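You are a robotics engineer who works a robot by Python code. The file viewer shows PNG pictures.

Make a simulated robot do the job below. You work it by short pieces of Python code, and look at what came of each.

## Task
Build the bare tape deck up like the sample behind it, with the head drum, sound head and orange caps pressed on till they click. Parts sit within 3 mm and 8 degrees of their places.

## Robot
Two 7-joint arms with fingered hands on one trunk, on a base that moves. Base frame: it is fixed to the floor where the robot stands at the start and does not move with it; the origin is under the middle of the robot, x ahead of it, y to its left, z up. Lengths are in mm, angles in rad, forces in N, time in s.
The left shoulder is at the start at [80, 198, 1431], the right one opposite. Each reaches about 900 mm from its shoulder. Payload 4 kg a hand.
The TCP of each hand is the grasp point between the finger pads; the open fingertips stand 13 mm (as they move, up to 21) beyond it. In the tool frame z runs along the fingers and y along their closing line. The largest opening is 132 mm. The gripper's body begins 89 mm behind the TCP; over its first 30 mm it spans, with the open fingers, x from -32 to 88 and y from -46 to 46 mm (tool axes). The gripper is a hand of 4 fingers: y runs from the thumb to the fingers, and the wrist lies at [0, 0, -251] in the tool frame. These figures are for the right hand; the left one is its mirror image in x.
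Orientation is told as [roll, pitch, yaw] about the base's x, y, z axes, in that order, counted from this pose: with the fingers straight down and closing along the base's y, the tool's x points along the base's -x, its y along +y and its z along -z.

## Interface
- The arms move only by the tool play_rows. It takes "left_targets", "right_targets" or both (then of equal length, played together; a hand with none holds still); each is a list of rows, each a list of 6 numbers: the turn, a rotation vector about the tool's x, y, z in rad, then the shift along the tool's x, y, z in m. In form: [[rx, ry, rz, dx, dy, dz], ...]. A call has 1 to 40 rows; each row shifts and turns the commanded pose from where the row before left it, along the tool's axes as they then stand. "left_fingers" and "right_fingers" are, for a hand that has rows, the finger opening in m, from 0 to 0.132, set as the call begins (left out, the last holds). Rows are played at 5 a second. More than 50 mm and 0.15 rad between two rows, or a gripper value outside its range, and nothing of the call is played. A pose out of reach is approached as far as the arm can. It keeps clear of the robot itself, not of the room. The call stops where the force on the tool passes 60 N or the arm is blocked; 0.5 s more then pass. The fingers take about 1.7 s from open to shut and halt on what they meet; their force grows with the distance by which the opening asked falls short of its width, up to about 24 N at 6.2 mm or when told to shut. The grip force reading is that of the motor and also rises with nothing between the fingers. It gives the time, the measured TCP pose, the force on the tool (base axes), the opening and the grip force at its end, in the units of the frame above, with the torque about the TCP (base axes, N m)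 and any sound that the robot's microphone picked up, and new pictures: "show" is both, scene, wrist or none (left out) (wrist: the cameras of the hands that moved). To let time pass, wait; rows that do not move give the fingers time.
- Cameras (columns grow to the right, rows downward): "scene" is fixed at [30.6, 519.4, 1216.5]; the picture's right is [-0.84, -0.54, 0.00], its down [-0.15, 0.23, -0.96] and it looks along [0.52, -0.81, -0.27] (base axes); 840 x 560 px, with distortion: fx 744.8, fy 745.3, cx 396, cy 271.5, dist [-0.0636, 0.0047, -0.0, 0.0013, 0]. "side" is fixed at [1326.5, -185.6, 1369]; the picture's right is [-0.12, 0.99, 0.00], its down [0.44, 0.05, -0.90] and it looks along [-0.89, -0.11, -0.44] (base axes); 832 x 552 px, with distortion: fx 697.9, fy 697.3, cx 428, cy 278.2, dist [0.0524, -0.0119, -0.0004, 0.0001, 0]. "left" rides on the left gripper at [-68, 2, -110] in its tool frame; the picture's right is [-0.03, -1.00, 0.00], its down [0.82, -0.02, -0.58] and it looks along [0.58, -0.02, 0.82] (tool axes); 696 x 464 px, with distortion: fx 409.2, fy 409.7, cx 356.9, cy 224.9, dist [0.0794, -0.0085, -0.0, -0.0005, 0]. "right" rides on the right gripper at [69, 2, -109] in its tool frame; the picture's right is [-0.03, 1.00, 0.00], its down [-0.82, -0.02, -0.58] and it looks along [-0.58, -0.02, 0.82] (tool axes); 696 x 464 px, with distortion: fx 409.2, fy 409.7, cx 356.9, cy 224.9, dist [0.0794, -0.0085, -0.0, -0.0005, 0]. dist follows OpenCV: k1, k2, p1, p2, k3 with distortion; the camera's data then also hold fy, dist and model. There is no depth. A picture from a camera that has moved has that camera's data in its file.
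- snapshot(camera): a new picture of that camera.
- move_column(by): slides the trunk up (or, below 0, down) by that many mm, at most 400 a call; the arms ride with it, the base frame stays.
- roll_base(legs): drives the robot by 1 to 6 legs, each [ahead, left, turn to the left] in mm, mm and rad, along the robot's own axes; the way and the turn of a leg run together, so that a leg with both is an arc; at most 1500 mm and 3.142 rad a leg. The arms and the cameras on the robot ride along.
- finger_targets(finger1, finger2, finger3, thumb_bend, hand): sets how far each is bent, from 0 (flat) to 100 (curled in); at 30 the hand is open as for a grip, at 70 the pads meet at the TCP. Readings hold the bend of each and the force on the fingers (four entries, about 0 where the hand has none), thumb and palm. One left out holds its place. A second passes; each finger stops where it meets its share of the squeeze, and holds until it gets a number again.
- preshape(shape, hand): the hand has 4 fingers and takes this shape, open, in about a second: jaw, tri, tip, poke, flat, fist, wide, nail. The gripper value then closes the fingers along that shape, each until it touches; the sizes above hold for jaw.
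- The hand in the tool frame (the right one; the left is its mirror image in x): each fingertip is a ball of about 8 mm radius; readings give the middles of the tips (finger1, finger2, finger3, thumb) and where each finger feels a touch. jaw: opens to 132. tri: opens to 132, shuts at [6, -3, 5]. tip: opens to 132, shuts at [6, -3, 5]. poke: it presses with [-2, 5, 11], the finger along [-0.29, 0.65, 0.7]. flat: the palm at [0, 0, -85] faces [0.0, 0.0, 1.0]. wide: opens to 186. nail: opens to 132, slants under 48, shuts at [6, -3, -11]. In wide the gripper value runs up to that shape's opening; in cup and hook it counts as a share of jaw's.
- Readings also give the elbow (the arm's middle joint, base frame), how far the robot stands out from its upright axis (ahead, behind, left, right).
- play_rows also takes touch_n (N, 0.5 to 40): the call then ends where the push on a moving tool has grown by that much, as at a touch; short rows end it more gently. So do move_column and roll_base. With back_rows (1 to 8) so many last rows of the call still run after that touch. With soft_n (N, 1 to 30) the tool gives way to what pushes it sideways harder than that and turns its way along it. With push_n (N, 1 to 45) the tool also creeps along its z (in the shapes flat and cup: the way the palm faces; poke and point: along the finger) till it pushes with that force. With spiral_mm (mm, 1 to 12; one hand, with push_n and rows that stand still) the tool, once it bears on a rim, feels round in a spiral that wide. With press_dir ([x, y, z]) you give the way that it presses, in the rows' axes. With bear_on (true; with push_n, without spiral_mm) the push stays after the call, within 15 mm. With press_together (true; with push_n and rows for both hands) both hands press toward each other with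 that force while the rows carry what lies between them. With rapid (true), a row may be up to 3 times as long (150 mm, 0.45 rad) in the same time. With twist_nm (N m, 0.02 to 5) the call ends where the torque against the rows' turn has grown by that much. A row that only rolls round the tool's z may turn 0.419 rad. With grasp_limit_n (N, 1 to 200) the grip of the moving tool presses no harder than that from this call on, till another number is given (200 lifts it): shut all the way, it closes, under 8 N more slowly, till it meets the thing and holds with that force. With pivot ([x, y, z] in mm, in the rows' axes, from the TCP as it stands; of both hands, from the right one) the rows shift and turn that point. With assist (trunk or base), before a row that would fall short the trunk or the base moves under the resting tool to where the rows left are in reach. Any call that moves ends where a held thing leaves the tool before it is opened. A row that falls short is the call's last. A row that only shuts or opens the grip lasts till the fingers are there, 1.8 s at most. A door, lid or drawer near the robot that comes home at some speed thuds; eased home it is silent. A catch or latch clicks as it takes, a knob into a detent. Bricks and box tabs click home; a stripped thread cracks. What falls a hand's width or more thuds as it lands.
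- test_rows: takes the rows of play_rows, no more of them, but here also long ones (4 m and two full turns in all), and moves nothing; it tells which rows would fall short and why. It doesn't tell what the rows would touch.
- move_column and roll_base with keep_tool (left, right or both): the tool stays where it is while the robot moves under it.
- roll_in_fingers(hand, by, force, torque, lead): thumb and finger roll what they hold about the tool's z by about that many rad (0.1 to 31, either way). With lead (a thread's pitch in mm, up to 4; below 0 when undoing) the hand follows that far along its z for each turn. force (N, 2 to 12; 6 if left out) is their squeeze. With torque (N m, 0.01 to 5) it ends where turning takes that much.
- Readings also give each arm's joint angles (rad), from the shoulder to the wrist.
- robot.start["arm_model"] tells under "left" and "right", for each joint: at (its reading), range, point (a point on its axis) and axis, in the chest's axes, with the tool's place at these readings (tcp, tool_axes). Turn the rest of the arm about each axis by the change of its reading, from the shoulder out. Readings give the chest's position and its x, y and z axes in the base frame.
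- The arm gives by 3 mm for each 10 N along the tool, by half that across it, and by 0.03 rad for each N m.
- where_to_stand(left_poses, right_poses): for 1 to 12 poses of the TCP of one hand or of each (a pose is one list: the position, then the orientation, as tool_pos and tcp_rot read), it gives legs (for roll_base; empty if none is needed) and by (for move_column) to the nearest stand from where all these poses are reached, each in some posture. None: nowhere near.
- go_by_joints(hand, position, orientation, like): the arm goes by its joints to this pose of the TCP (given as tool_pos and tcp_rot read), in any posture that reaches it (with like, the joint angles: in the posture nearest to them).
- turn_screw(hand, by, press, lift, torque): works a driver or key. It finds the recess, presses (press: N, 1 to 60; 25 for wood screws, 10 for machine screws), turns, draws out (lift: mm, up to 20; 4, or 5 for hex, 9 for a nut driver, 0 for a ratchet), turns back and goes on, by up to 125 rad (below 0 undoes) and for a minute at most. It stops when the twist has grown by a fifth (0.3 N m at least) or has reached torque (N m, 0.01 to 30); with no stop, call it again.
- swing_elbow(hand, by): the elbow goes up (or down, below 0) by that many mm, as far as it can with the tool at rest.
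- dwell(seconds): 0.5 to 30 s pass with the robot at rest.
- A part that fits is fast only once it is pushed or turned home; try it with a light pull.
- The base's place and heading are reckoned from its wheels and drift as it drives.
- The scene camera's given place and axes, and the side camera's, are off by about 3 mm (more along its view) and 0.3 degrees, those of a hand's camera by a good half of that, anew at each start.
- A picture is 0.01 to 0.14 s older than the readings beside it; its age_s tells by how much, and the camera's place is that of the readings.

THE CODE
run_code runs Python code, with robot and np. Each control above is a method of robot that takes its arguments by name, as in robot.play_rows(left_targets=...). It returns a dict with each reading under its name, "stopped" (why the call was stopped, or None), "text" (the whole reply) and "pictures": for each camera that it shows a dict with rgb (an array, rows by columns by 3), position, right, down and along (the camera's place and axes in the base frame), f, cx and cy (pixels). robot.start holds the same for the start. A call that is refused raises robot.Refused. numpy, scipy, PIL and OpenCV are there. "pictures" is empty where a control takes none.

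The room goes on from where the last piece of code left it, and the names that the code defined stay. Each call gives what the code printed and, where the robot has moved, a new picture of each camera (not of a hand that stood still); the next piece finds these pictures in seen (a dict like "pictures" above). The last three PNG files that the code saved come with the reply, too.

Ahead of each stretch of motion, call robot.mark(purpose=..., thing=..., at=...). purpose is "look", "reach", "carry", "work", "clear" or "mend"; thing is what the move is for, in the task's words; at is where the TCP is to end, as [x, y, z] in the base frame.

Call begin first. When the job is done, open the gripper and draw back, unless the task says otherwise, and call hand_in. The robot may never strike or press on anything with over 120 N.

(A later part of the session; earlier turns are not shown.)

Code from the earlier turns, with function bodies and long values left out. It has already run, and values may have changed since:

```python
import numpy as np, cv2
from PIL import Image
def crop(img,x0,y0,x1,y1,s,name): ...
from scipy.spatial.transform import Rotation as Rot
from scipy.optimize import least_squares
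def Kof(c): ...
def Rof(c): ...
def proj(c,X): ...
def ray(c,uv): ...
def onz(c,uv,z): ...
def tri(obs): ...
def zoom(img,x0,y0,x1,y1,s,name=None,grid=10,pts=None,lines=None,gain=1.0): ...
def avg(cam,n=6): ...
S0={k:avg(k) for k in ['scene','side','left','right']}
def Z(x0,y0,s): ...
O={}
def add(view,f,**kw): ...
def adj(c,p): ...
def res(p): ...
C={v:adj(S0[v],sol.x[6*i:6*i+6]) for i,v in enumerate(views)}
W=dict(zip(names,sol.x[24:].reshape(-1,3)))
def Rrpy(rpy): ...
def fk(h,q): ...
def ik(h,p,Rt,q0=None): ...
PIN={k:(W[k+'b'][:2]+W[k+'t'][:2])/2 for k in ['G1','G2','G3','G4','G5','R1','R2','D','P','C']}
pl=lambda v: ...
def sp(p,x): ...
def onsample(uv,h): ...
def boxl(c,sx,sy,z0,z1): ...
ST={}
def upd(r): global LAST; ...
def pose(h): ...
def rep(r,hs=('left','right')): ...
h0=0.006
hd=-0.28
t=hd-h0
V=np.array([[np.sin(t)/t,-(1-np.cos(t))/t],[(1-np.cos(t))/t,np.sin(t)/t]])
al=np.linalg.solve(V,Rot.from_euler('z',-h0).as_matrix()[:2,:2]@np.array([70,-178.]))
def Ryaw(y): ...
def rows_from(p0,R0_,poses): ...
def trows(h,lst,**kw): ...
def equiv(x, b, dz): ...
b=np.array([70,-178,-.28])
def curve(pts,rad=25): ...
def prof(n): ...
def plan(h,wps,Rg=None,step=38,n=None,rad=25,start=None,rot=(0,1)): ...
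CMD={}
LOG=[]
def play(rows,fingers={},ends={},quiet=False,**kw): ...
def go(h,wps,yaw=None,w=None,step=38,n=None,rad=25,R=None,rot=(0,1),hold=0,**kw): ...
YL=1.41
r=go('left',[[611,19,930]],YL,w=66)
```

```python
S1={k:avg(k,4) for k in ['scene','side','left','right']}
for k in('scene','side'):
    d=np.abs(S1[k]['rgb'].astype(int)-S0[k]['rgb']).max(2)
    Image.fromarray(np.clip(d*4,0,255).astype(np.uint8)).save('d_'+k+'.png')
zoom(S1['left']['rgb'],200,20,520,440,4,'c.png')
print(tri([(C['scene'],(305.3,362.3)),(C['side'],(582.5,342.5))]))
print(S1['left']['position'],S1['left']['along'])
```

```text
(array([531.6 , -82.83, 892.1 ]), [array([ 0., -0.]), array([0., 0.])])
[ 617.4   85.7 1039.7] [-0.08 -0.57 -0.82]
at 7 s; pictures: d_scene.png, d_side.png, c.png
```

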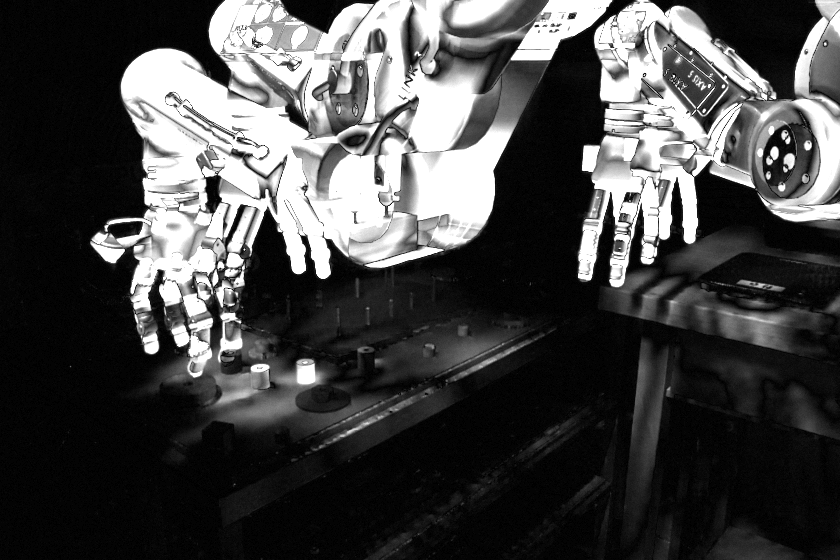

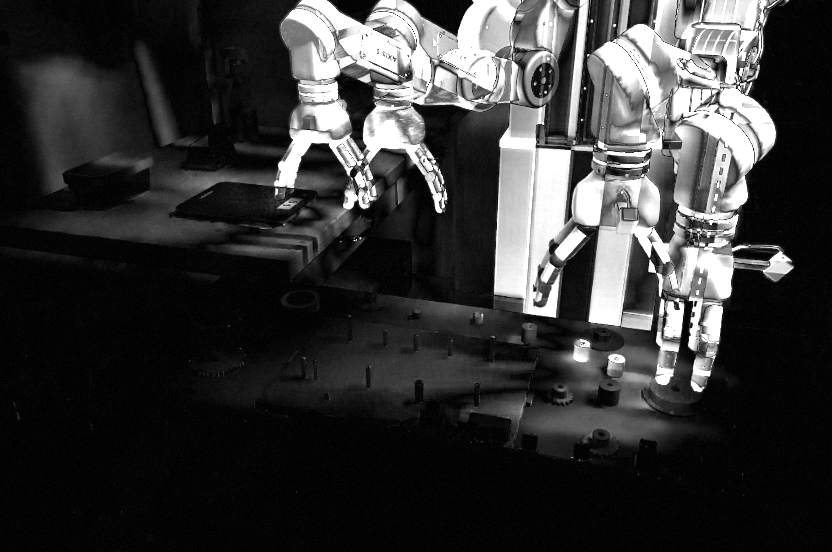

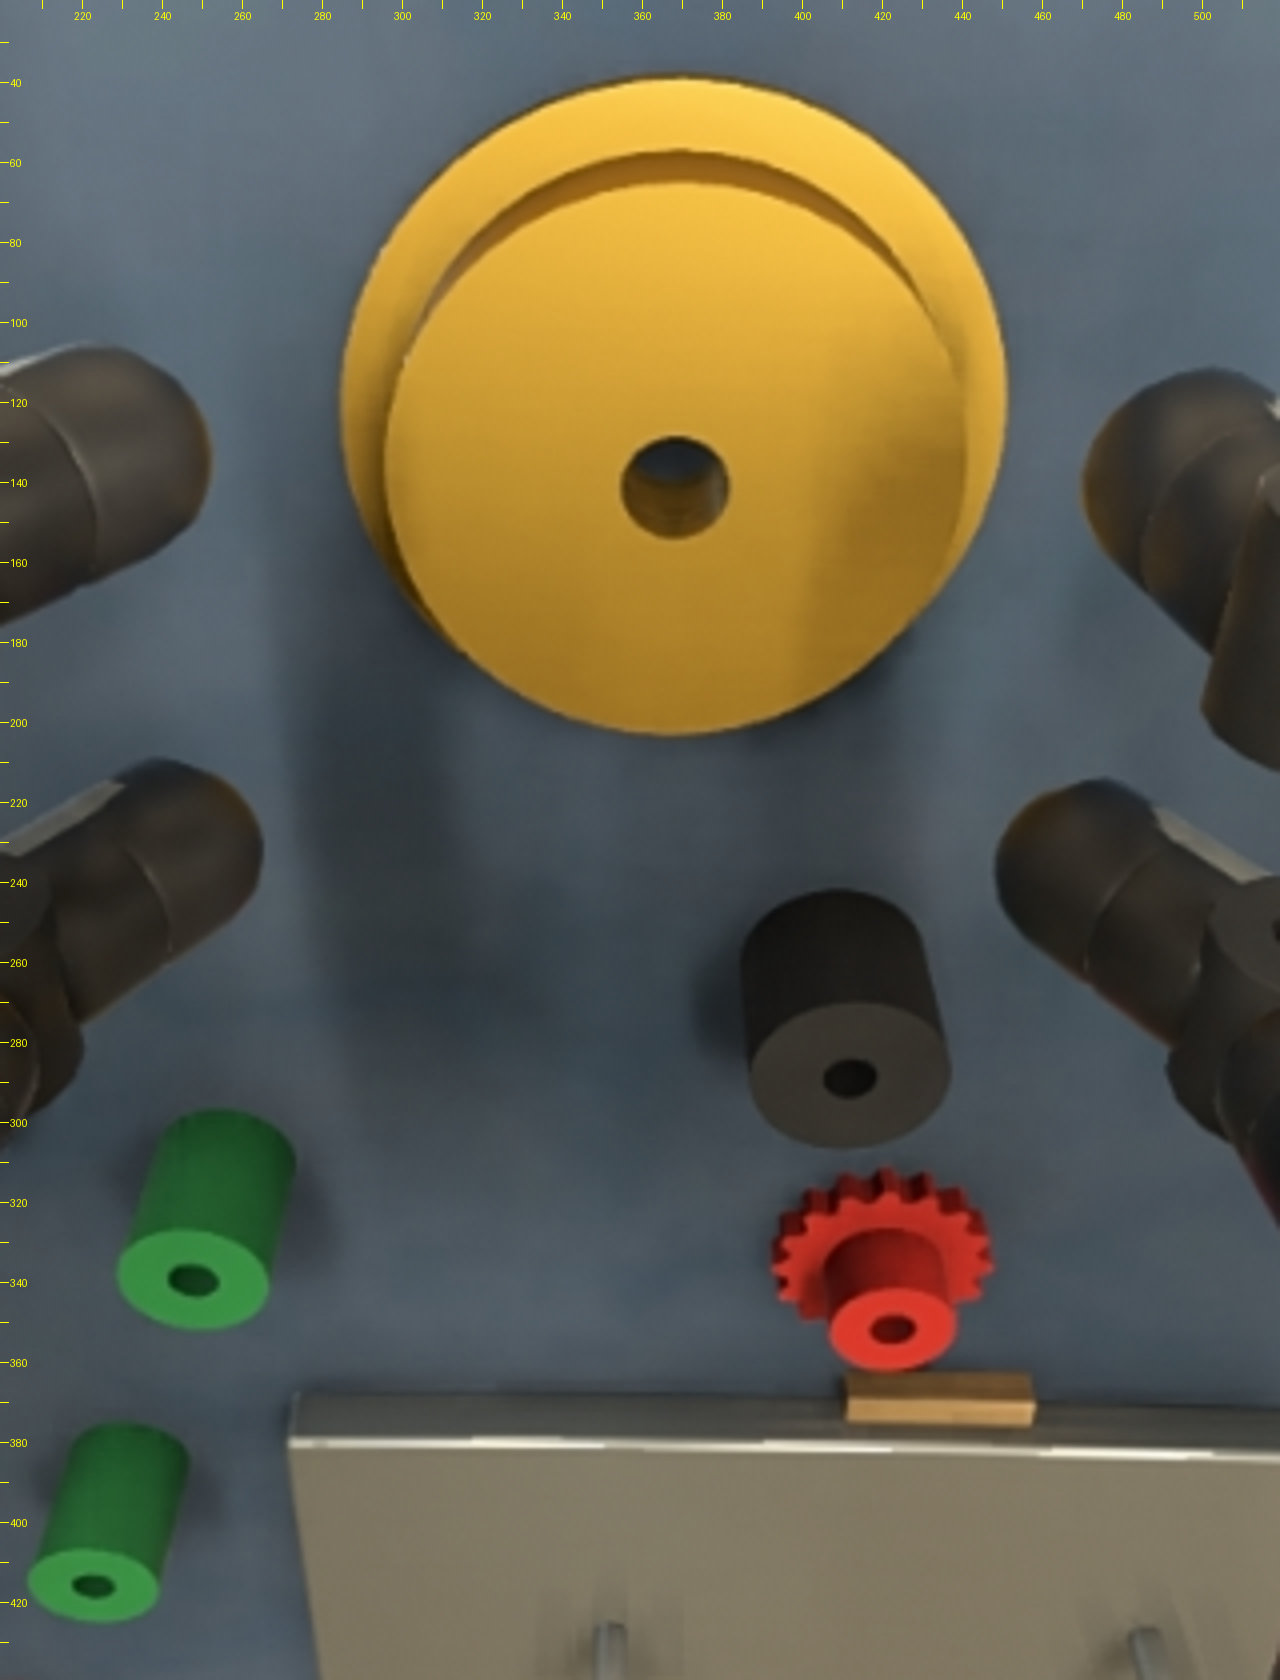

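```python
from scipy.ndimage import map_coordinates, gaussian_filter
W['greenA']=np.array([531.6,-82.8,892.2])
def edges(img,uv,nrm,w,sig=0.7,pol=0):
    t=np.arange(-w,w+.01,.25);pts=uv[:,None,:]+t[None,:,None]*nrm[:,None,:]
    f=img.astype(float)
    pr=np.stack([map_coordinates(gaussian_filter(f[...,c],sig),[pts[...,1],pts[...,0]],order=3,mode='nearest') for c in range(3)],-1)
    g=np.gradient(pr,.25,axis=1)
    g=np.linalg.norm(g,axis=2) if pol==0 else pol*g.sum(2)/1.73
    i=g[:,1:-1].argmax(1)+1;k=np.arange(len(uv))
    a,b,c=g[k,i-1],g[k,i],g[k,i+1];off=np.clip(.5*(a-c)/np.minimum(a-2*b+c,-1e-9),-1,1)
    inside=(uv[:,0]>2)&(uv[:,0]<img.shape[1]-3)&(uv[:,1]>2)&(uv[:,1]<img.shape[0]-3)
    return uv+(t[i]+off*.25)[:,None]*nrm,b*inside*((i>1)&(i<len(t)-2))
def circ(c,r,an,R=None):
    d=np.stack([np.cos(an),np.sin(an),0*an],1)*r
    return np.array(c)+(d if R is None else d@R.T)
def fitcirc(cam,c0,r,ws=(5,2.5,1.5),an=None,freer=True,pol=0,thr=2.5,R=None):
    an=np.linspace(0,2*np.pi,72,endpoint=False) if an is None else an
    c=np.array(c0,float)
    for w in ws:
        uv=proj(cam,circ(c,r,an,R));tg=proj(cam,circ(c,r,an+.01,R))-uv;tg/=np.linalg.norm(tg,axis=1)[:,None]
        nrm=tg[:,::-1]*[1,-1];nrm*=np.sign(((uv-proj(cam,c))*nrm).sum(1))[:,None]
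        e,g=edges(cam['rgb'],uv,nrm,w,pol=pol);ok=g>thr
        f=lambda p:((proj(cam,circ([p[0],p[1],c[2]],p[2] if freer else r,an,R))-e)*nrm).sum(1)[ok]
        s=least_squares(f,[c[0],c[1],r],loss='cauchy',f_scale=max(.3,w/6));c[:2]=s.x[:2]
        if freer:r=s.x[2]
    return c,r,int((abs(s.fun)<.6).sum()),len(an)
def cl(cam,c,r,R=None): return proj(cam,circ(c,r,np.linspace(0,2*np.pi,50),R))
cam=S1['left'];f=Z(200,20,4);L=[]
for k,uv,rh,ro in [('brass',f(675,487),4.6,25),('black',f(850,1078),3.1,12),('red',f(892,1329),3.1,9),('greenA',f(193,1280),3.1,9),('greenB',f(93,1586),3.1,9),('reelA',(677,54),3.1,None),('yellow',(586,289),3.1,None)]:
    c,r_,n,_=fitcirc(cam,onz(cam,uv,W[k][2]),rh,ws=(3,1.5));L.append(cl(cam,c,r_));O[k]['l1']=proj(cam,c)[0]
    print(k,c,round(r_,2),n,c-W[k],end=' ')
    if ro: c,r_,n,_=fitcirc(cam,c,ro);L.append(cl(cam,c,r_));print(c,round(r_,2),n,end='')
    print()
print(onz(cam,f(289,1440),880.2)-W['NL'])
print(fitcirc(cam,[611,19,873],32))
zoom(cam['rgb'],200,20,696,440,3,'c.png',lines=L)
```

```text
brass [613.26  17.72 885.33] 5.44 72 [ 2.19 -1.22  0.  ] [615.02  21.24 885.33] 27.96 13
black [625.42 -59.56 892.31] 3.28 72 [ 2.28 -1.08  0.  ] [625.43 -59.5  892.31] 12.42 68
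red [ 628.75 -116.23  886.24] 3.24 72 [ 2.31 -1.07  0.  ] [ 628.72 -116.3   886.24] 9.1 72
greenA [534.98 -84.35 892.2 ] 3.3 72 [ 3.38 -1.55  0.  ] [534.95 -84.38 892.2 ] 10.04 72
greenB [ 499.44 -152.41  892.06] 3.22 72 [ 2.28 -1.09  0.  ] [ 499.42 -152.37  892.06] 10.04 72
reelA [721.99  32.76 884.42] 3.38 72 [ 2.07 -1.32  0.  ] 
yellow [711.63 -76.85 886.33] 3.15 65 [ 2.19 -0.86  0.  ] 
[2.97 0.37 0.51]
(array([611.68,  18.34, 873.  ]), np.float64(33.477675155939146), 24, 72)
at 7 s; pictures: c.png
```

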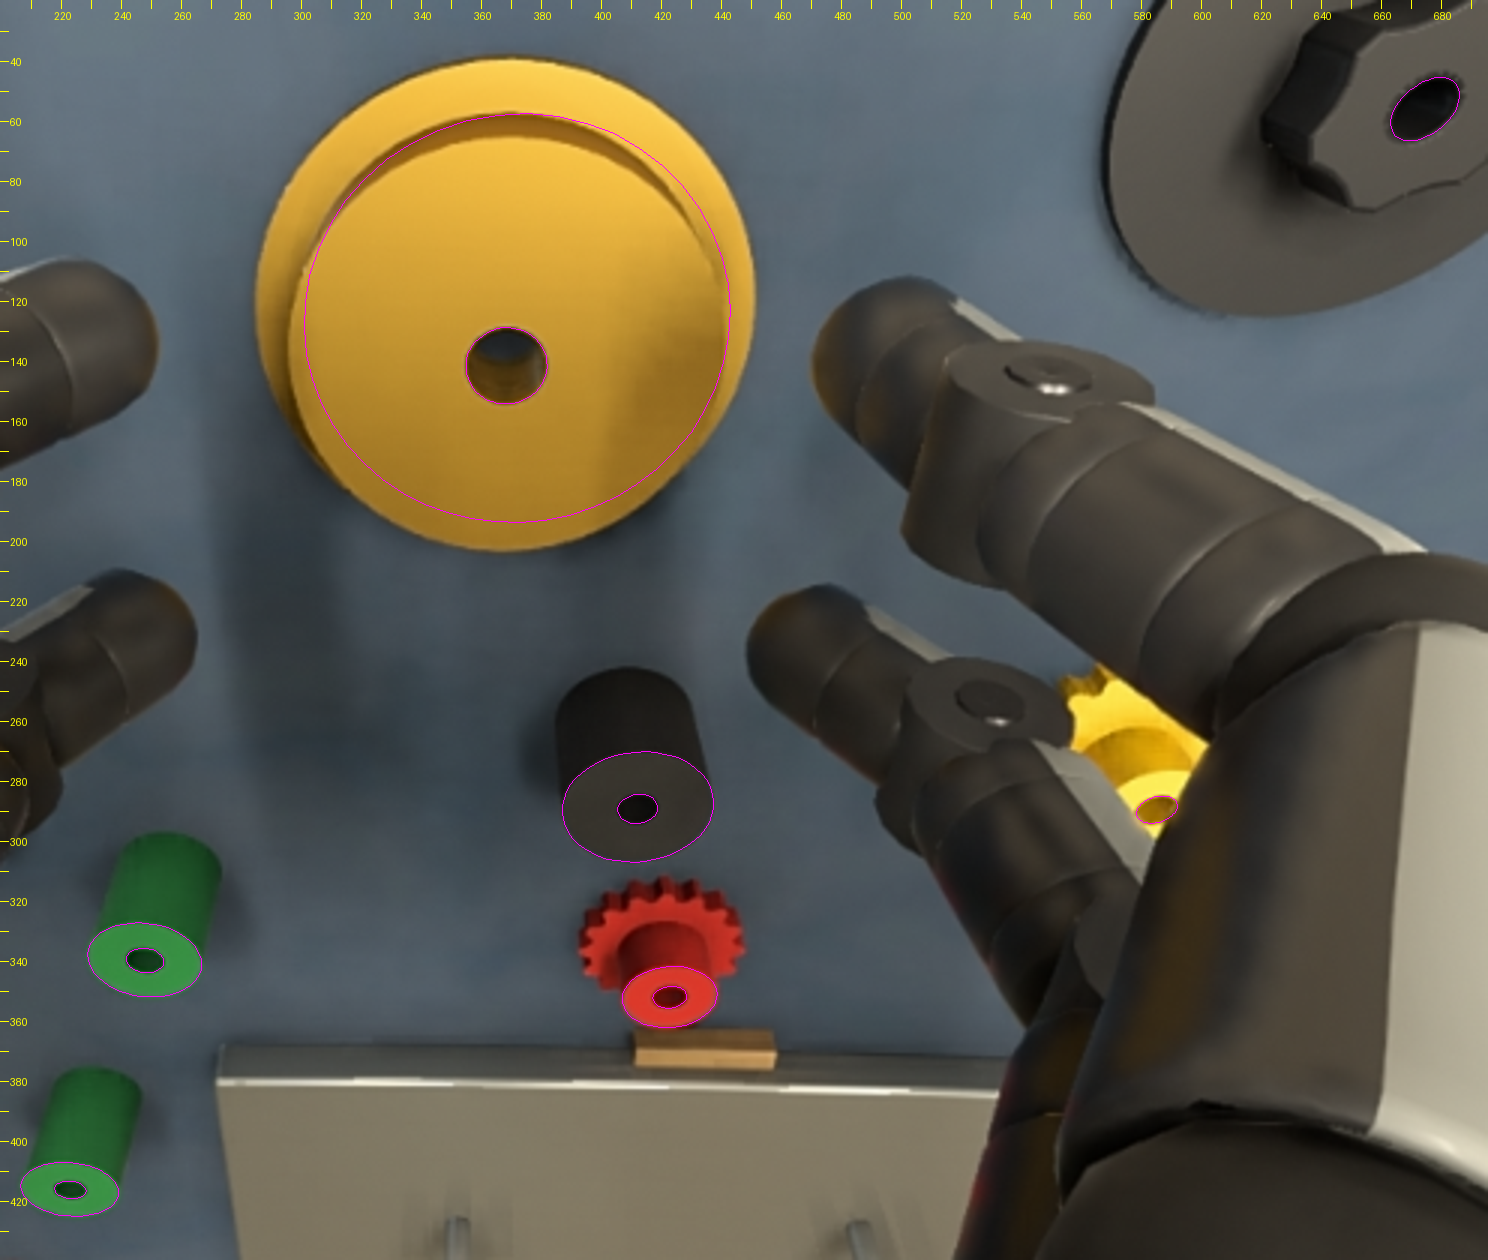

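```python
def sph(cam,c,r,n=50):
    d=np.array(c)-cam['position'];D=np.linalg.norm(d);d/=D
    a=np.cross(d,[0,0,1.]);a/=np.linalg.norm(a);b=np.cross(d,a)
    an=np.linspace(0,2*np.pi,n);rr=r*np.sqrt(1-r*r/D/D)
    return proj(cam,np.array(c)-d*r*r/D+rr*(np.outer(np.cos(an),a)+np.outer(np.sin(an),b)))
def tipsw(h):
    p,R=pose(h);return np.array(ST[h+'_fingertips'])@R.T+p
L=[sph(cam,t,8) for t in tipsw('left')]
zoom(cam['rgb'],170,80,560,300,4,'a.png',lines=L,gain=1.5)
p,R=pose('left');print(R.T@(cam['position']-p),Rof(cam)@R)
print(fitcirc(cam,[613.3,17.7,885.33],28.5,ws=(2.5,1.5)))
for z in (872,873,874):print(fitcirc(cam,[613.3,17.7,z],34.5,ws=(4,1.5),an=np.linspace(-.6,3.3,60)))
```

```text
[ -68.3     2.68 -110.24] [[-0.02 -1.    0.  ]
 [ 0.82 -0.02 -0.58]
 [ 0.58 -0.01  0.82]]
(array([613.27,  17.71, 885.33]), np.float64(29.086773030358206), 67, 72)
(array([613.28,  17.15, 872.  ]), np.float64(35.37712213903005), 60, 60)
(array([613.3 ,  17.55, 873.  ]), np.float64(35.16616510630242), 60, 60)
(array([613.32,  17.96, 874.  ]), np.float64(34.95523923288638), 60, 60)
at 7 s; pictures: a.png
```

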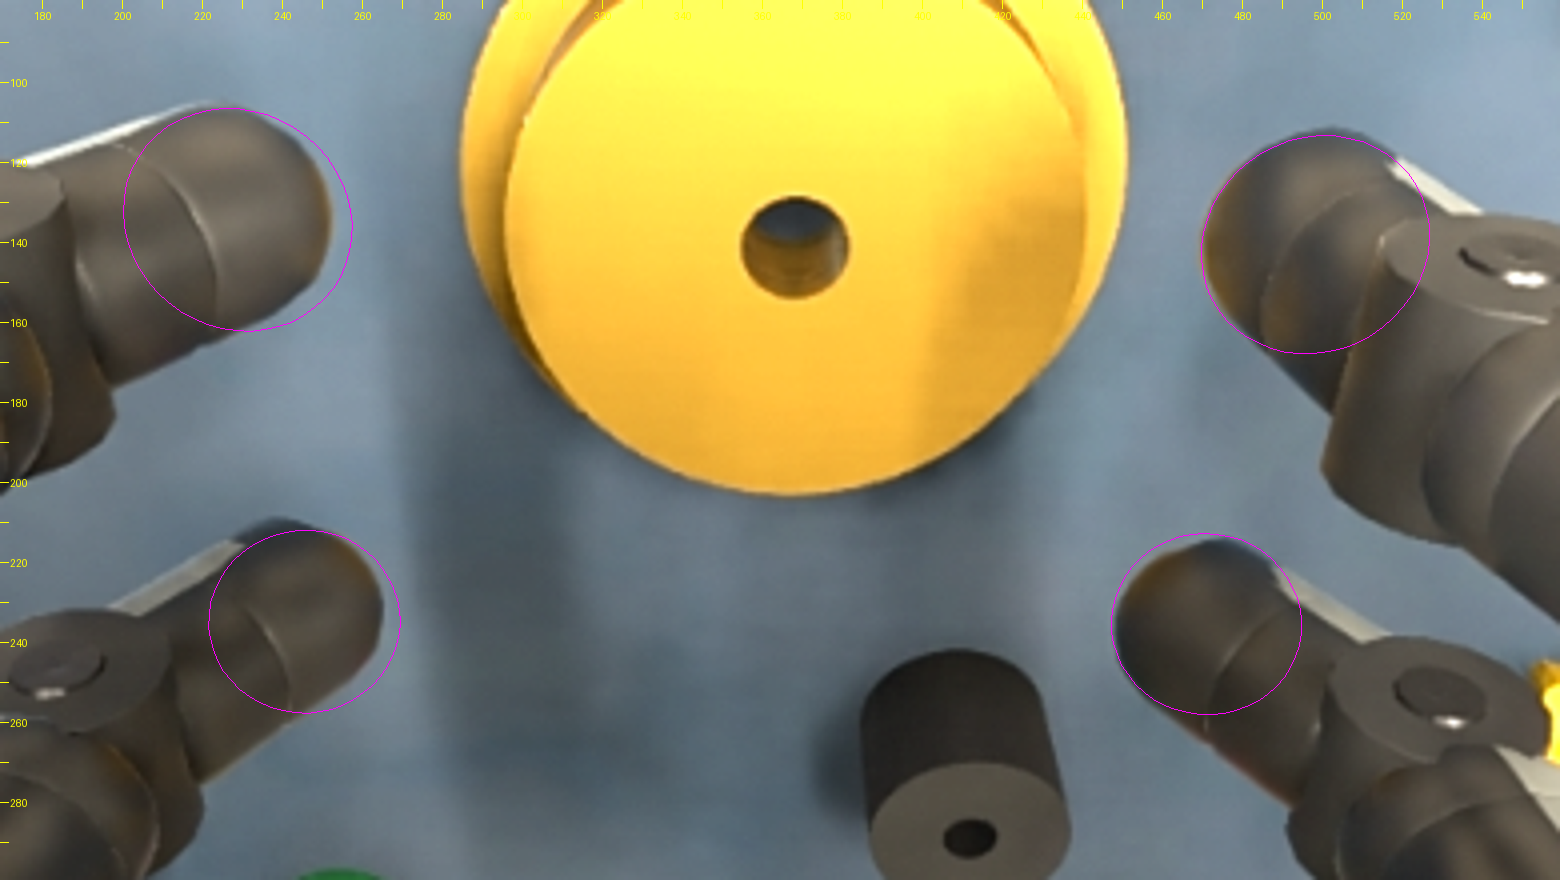

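```python
robot.mark(purpose='reach',thing='brass drum base',at=[613,18,888])
r=go('left',[[613.3,17.7,905],[613.3,17.7,888.3]],YL,step=18)
r=play({'left':[[0.]*6]},{'left':0},show='wrist')
```

```text
t 8.0 stopped None
left tool_pos=[612.0, 18.2, 888.2] tcp_rot=[0.002, -0.002, 1.408] contact_force=[0.0, -0.2, 0.1] ft_torque=[0.01, 0.01, -0.01] width=65.7 grasp_force=0.1 finger forces=[0.1, 0.0, 0.1, 0.1, 0.0, 0.0] fingertips=[[-18.1, 39.4, 5.9], [18.9, 39.5, 5.8], [17.8, -39.7, 6.6], [-17.8, -41.1, 6.6]] joint angles=[-0.03, 0.51, -0.23, 1.452, 2.391, 2.152, -0.738]
  >> left joints allow a turn about the tool's z of [2.269, -3.665]
  err left [-1.3  0.5 -0.1]
t 9.3 stopped None
left tool_pos=[611.6, 18.3, 888.3] tcp_rot=[0.001, -0.002, 1.408] contact_force=[-0.6, -0.4, 0.0] ft_torque=[-0.03, 0.04, -0.01] width=42.2 grasp_force=15.8 finger forces=[11.3, 12.2, 10.7, 0.0, 11.1, 0.1] fingertips=[[-18.5, 28.0, 4.4], [18.2, 27.6, 4.3], [18.8, -28.7, 5.1], [-18.6, -28.9, 4.8]] joint angles=[-0.03, 0.508, -0.23, 1.454, 2.393, 2.15, -0.74]
  >> left_mean force [0.03, 0.1, 0.36]
  >> left_touch [[-14.5, 24.0, 4.9], [15.8, 23.7, 5.2], [14.8, -25.1, 4.5], [-15.9, -23.8, 4.9]]
  >> right_mean force [-0.14, 0.02, 0.03]
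  >> left joints allow a turn about the tool's z of [2.269, -3.665]
at 9 s; pictures: scene, left, side
```

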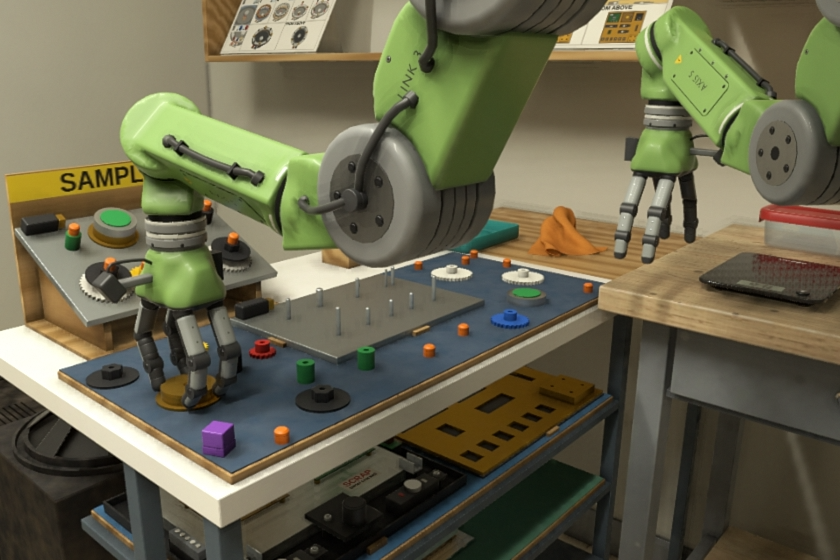

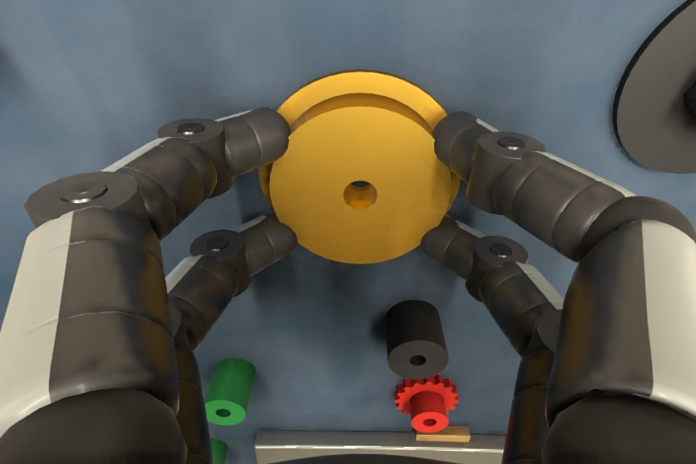

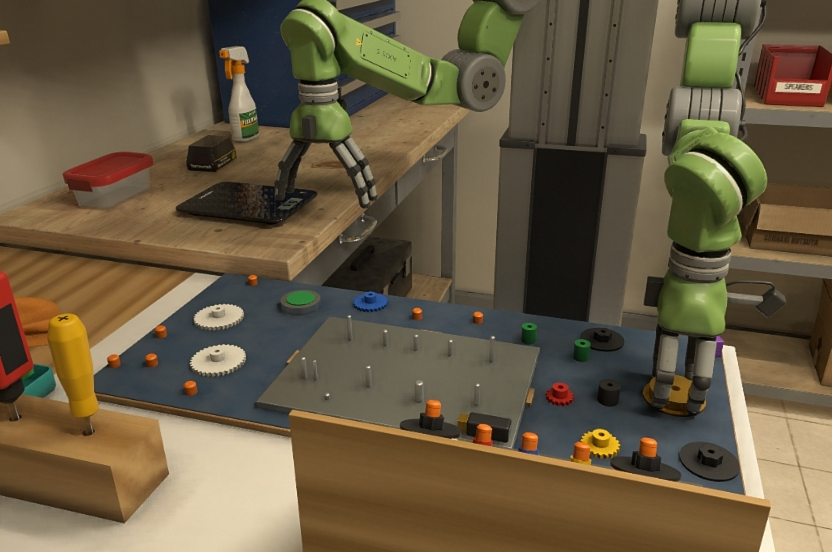

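```python
def hcam(h,n=3): return avg(h,n)
cam=hcam('left');p,R=pose('left')
c,r_,n,_=fitcirc(cam,onz(cam,(360,195),885.33),5.44,ws=(3,1.5));print(c,r_,n)
c2,r2,n2,_=fitcirc(cam,c,29.1,ws=(2.5,1.5));print(c2,r2,n2)
HOLD={'left':R.T@(c-p)};print('in tool',HOLD)
for k,uv,rh in [('black',(418,360),3.25),('red',(430,422),3.25),('greenA',(223,412),3.25)]:
    c,r_,n,_=fitcirc(cam,onz(cam,uv,W[k][2]),rh,ws=(3,1.5));print(k,c,r_,n,c-W[k])
print('scale corner',onz(S1['right'],(90,62),910),onz(S1['right'],(0,68),910))
robot.mark(purpose='carry',thing='brass drum base',at=[647,-154,948])
r=go('left',[[611.6,18.3,948]],YL,step=22)
c0=ST['robot x, y, heading'];t=-0.28-c0[2]
V=np.array([[np.sin(t)/t,-(1-np.cos(t))/t],[(1-np.cos(t))/t,np.sin(t)/t]])
al=np.linalg.solve(V,Rot.from_euler('z',-c0[2]).as_matrix()[:2,:2]@(np.array([70,-178.])-c0[:2]));print(al)
r=upd(robot.roll_base(legs=[[float(al[0]),float(al[1]),t]]));rep(r);print(ST['robot x, y, heading'])
```

```text
[611.44  19.89 885.33] 5.412024536938353 72
[611.43  19.9  885.33] 28.786665100236007 55
in tool {'left': array([-1.53,  0.41,  2.97])}
black [624.82 -56.66 892.31] 3.258979614909036 72 [1.68 1.81 0.  ]
red [ 628.08 -112.98  886.24] 3.215901987327767 72 [1.65 2.18 0.  ]
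greenA [535.22 -81.49 892.2 ] 3.2398757505959024 72 [3.62 1.31 0.  ]
scale corner [ 221.7  -594.93  910.  ] [ 219.07 -632.01  910.  ]
t 10.5 stopped None
left tool_pos=[612.2, 20.4, 949.5] tcp_rot=[0.002, 0.004, 1.416] contact_force=[0.5, 0.1, -0.9] ft_torque=[-0.03, 0.01, -0.03] width=41.6 grasp_force=24.0 finger forces=[22.0, 22.2, 20.9, 0.0, 22.5, 0.0] fingertips=[[-18.5, 28.0, 4.4], [17.7, 26.4, 4.4], [17.7, -28.2, 4.3], [-18.6, -28.9, 4.8]] joint angles=[-0.024, 0.496, -0.15, 1.573, 2.18, 2.475, -0.953]
  >> left_touch [[-15.7, 23.9, 5.4], [15.6, 23.6, 5.1], [16.3, -24.1, 4.7], [-16.6, -22.4, 5.4]]
  >> left joints allow a turn about the tool's z of [1.92, -3.84]
  err left [0.6 2.1 1.5]
[ 46.44 -86.36]
t 12.9 stopped None
left tool_pos=[650.6, -156.8, 949.6] tcp_rot=[0.008, 0.001, 1.28] contact_force=[-1.0, -0.4, -1.2] ft_torque=[0.03, -0.03, 0.0] width=41.0 grasp_force=23.7 finger forces=[22.3, 22.8, 21.0, 0.0, 23.3, 0.1] fingertips=[[-18.5, 28.0, 4.4], [18.1, 28.1, 5.1], [17.7, -28.2, 4.3], [-18.6, -27.2, 4.9]] joint angles=[-0.024, 0.496, -0.147, 1.576, 2.166, 2.494, -0.967]
right tool_pos=[235.4, -613.5, 985.2] tcp_rot=[0.006, 0.003, -0.277] contact_force=[-0.4, 0.1, -0.2] ft_torque=[0.01, -0.01, 0.01] width=131.7 grasp_force=0.1 finger forces=[0.1, 0.0, 0.1, 0.0, 0.0, 0.2] fingertips=[[17.8, 73.8, 5.7], [-17.9, 73.7, 5.1], [-17.7, -73.9, 5.4], [17.9, -74.2, 4.4]] joint angles=[0.723, -0.658, 0.876, 1.817, 1.934, 2.768, -0.36]
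  >> left_touch [[-16.6, 24.5, 5.1], [16.1, 23.6, 4.4], [15.6, -23.4, 4.9], [-17.3, -23.4, 3.9]]
[71.1, -174.6, -0.279]
at 13 s; pictures: scene, right, left, side
```

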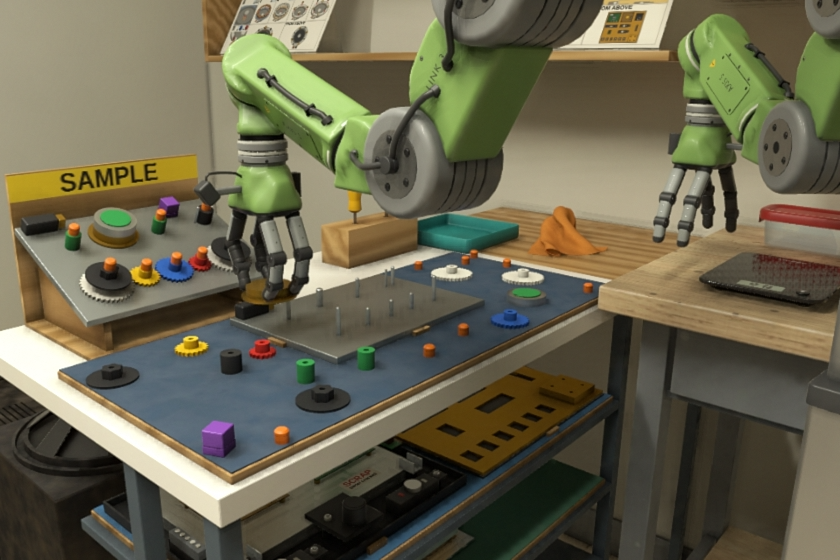

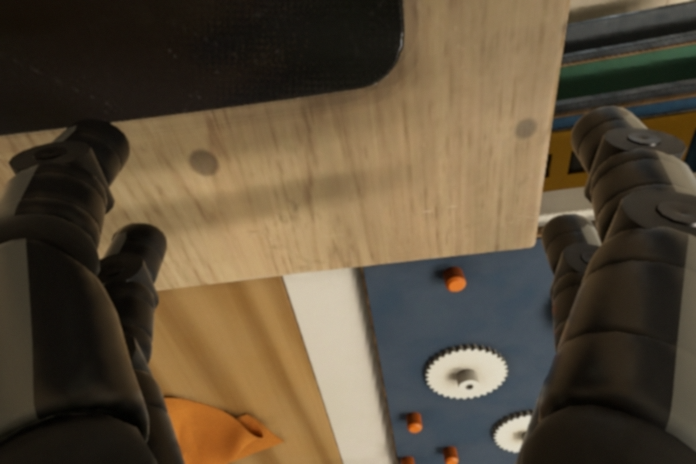

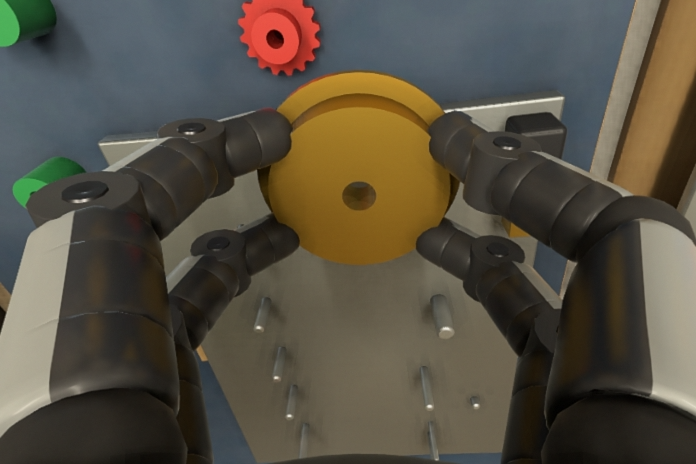

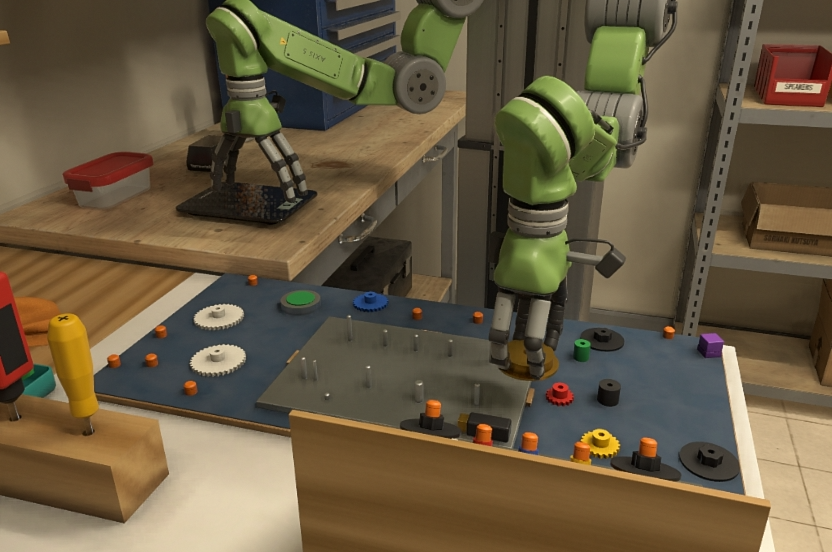

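```python
p,R=pose('left')
for i in range(3):
    r=robot.snapshot(camera='left');c=r['pictures']['left'];print(c['position'],R.T@(c['position']-p),(Rof(c)@R).round(4).tolist())
print(r['text'])
S2={k:avg(k,4) for k in ['scene','side','left','right']}
cam=S2['left']
PH={'G1':36.8,'G5':36.8,'G2':22.7,'G3':22.7,'G4':22.7,'R1':28.7,'R2':28.7,'P':28.7,'C':27.2,'D':25.6,'S':7}
L=[proj(cam,[[*PIN[k],880.2],[*PIN[k],880.2+PH[k]]]) for k in PIN]
zoom(cam['rgb'],220,270,520,464,6,'a.png',lines=L,gain=1.4)
np.set_printoptions(precision=2)
```

```text
[ 667.4  -92.4 1057.9] [ -66.4     3.24 -108.34] [[-0.026, -0.9997, -0.0022], [0.8167, -0.02, -0.5767], [0.5765, -0.0168, 0.817]]
[ 667.4  -92.4 1057.9] [ -66.4     3.24 -108.34] [[-0.026, -0.9997, -0.0022], [0.8167, -0.02, -0.5767], [0.5765, -0.0168, 0.817]]
[ 667.4  -92.4 1057.9] [ -66.4     3.24 -108.34] [[-0.026, -0.9997, -0.0022], [0.8167, -0.02, -0.5767], [0.5765, -0.0168, 0.817]]
taken
at 13 s; pictures: a.png
```

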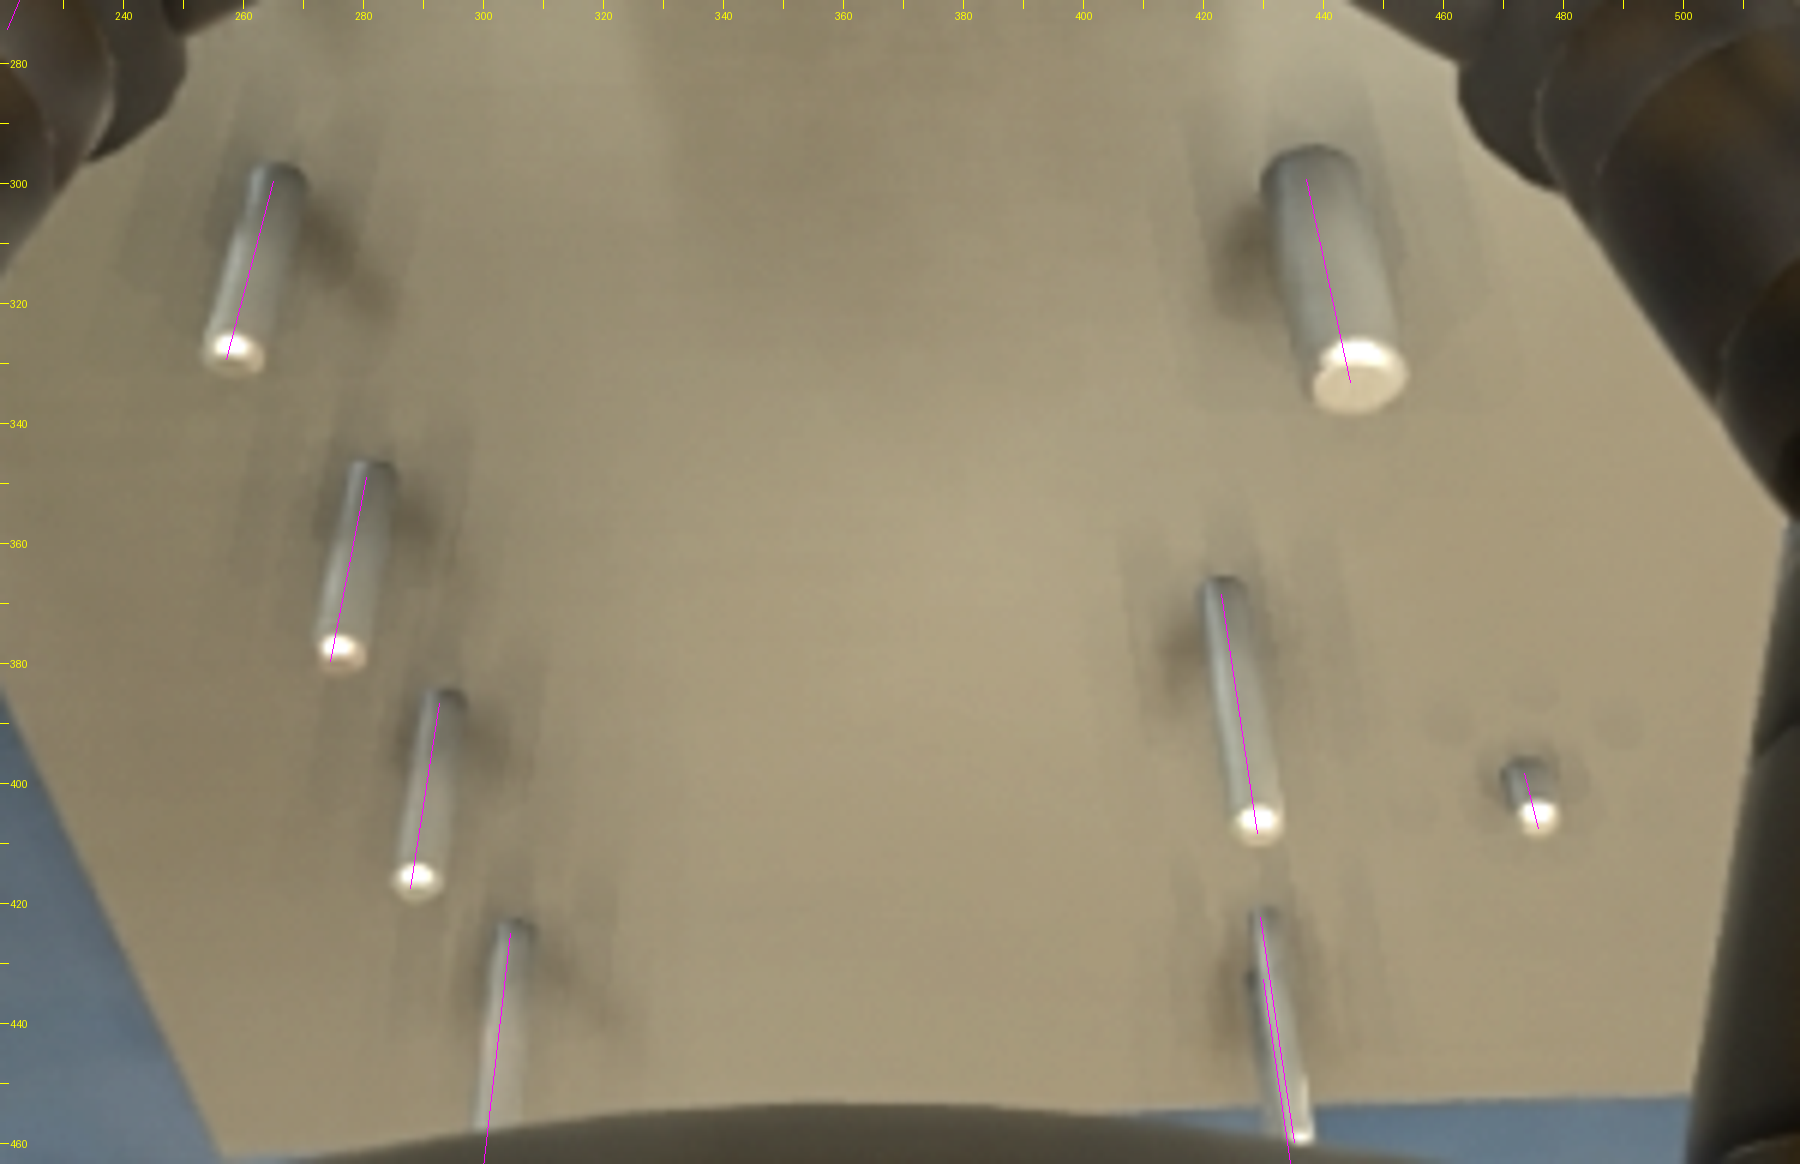

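```python
ZD=880.2;ZM=870.2
PR={k:2.8 for k in PIN};PR['D']=4.9;PR['C']=2.0
def pinpts(cam,xy,r,H,z0=0,base=True,top=True):
    d=cam['position'][:2]-xy;D=np.linalg.norm(d);a0=np.arctan2(d[1],d[0]);da=np.arccos(min(r/D,1))
    P_=[];T=[];kind=[]
    for sg in(-1,1):
        a=a0+sg*da
        for z in np.arange(z0+1,H-1.6,1.2):
            P_.append([xy[0]+r*np.cos(a),xy[1]+r*np.sin(a),ZD+z]);T.append([0,0,1.]);kind.append(0)
    if base:
        for a in a0+np.linspace(-1.1,1.1,11):
            P_.append([xy[0]+r*np.cos(a),xy[1]+r*np.sin(a),ZD+z0]);T.append([-np.sin(a),np.cos(a),0]);kind.append(1)
    if top:
        for a in a0+np.pi+np.linspace(-.9,.9,9):
            P_.append([xy[0]+(r-.3)*np.cos(a),xy[1]+(r-.3)*np.sin(a),ZD+H-1.]);T.append([-np.sin(a),np.cos(a),0]);kind.append(2)
    return np.array(P_),np.array(T),np.array(kind)
def fitpin(cam,xy,r,H,ws=(2.5,1.5),free=False,**kw):
    x=np.array([*xy,r,H],float)
    for w in ws:
        P_,T,kind=pinpts(cam,x[:2],x[2],x[3],**kw);uv=proj(cam,P_);tg=proj(cam,P_+.05*T)-uv;tg/=np.linalg.norm(tg,axis=1)[:,None];nrm=tg[:,::-1]*[1,-1]
        e,g=edges(cam['rgb'],uv,nrm,w,sig=.6);ok=g>1.0
        if ok.sum()<8: return x,0,len(ok)
        rad=(P_[:,:2]-x[:2]);rad/=np.linalg.norm(rad,axis=1)[:,None]
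        def f(d):
            Q=P_.copy();Q[:,:2]+=d[:2]
            if free: Q[:,:2]+=rad*d[2];Q[kind==2,2]+=d[3]
            return np.r_[((proj(cam,Q)-e)*nrm).sum(1)[ok],d*.05]
        s=least_squares(f,np.zeros(4),loss='cauchy',f_scale=.35);x+=s.x
    return x,int((abs(s.fun[:-4])<.5).sum()),len(ok)
def pinl(cam,x,**kw):
    P_,T,kind=pinpts(cam,x[:2],x[2],x[3],**kw);uv=proj(cam,P_);n=(kind==0).sum()//2
    return [l for l in[uv[:n],uv[n:2*n],uv[kind==1],uv[kind==2]] if len(l)>1]
L=[]
for k in ['G2','G3','G4','G5','D','R2','S']:
    x,n,N=fitpin(cam,PIN[k]+[.4,0],PR[k],PH[k],free=True);L+=pinl(cam,x);print(k,x,x[:2]-PIN[k],n,N)
zoom(cam['rgb'],220,270,520,464,6,'a.png',lines=L,gain=1.4)
for k,uv,rh in [('red',(275,39),3.25)]:
    c,r_,n,_=fitcirc(cam,onz(cam,uv,W[k][2]),rh,ws=(3,1.5));print(k,c,r_,n,c-W[k])
print(onz(cam,(98.5,141),ZD)-W['NL'],onz(cam,(565,96),ZD)-W['FL'])
```

```text
G2 [ 565.62 -252.81    2.76   21.15] [ 0.49 -0.14] 42 52
G3 [ 558.5  -298.18    2.73   21.7 ] [0.99 0.27] 48 52
G4 [ 551.85 -339.68    2.62   22.05] [0.91 0.3 ] 44 54
G5 [ 544.23 -388.97    2.64   36.8 ] [1.26 0.65] 41 78
D [ 666.44 -279.33    4.9    26.22] [ 0.34 -0.14] 40 60
R2 [ 646.47 -342.19    2.43   28.54] [0.5  1.11] 54 64
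S [ 676.   -385.07    2.2     6.75] [0.3  1.43] 25 28
red [ 627.01 -116.86  886.24] 3.3090533323625357 72 [ 0.58 -1.7   0.  ]
[ 2.9  -0.51  0.51] [ 0.68 -0.52  0.09]
at 13 s; pictures: a.png
```

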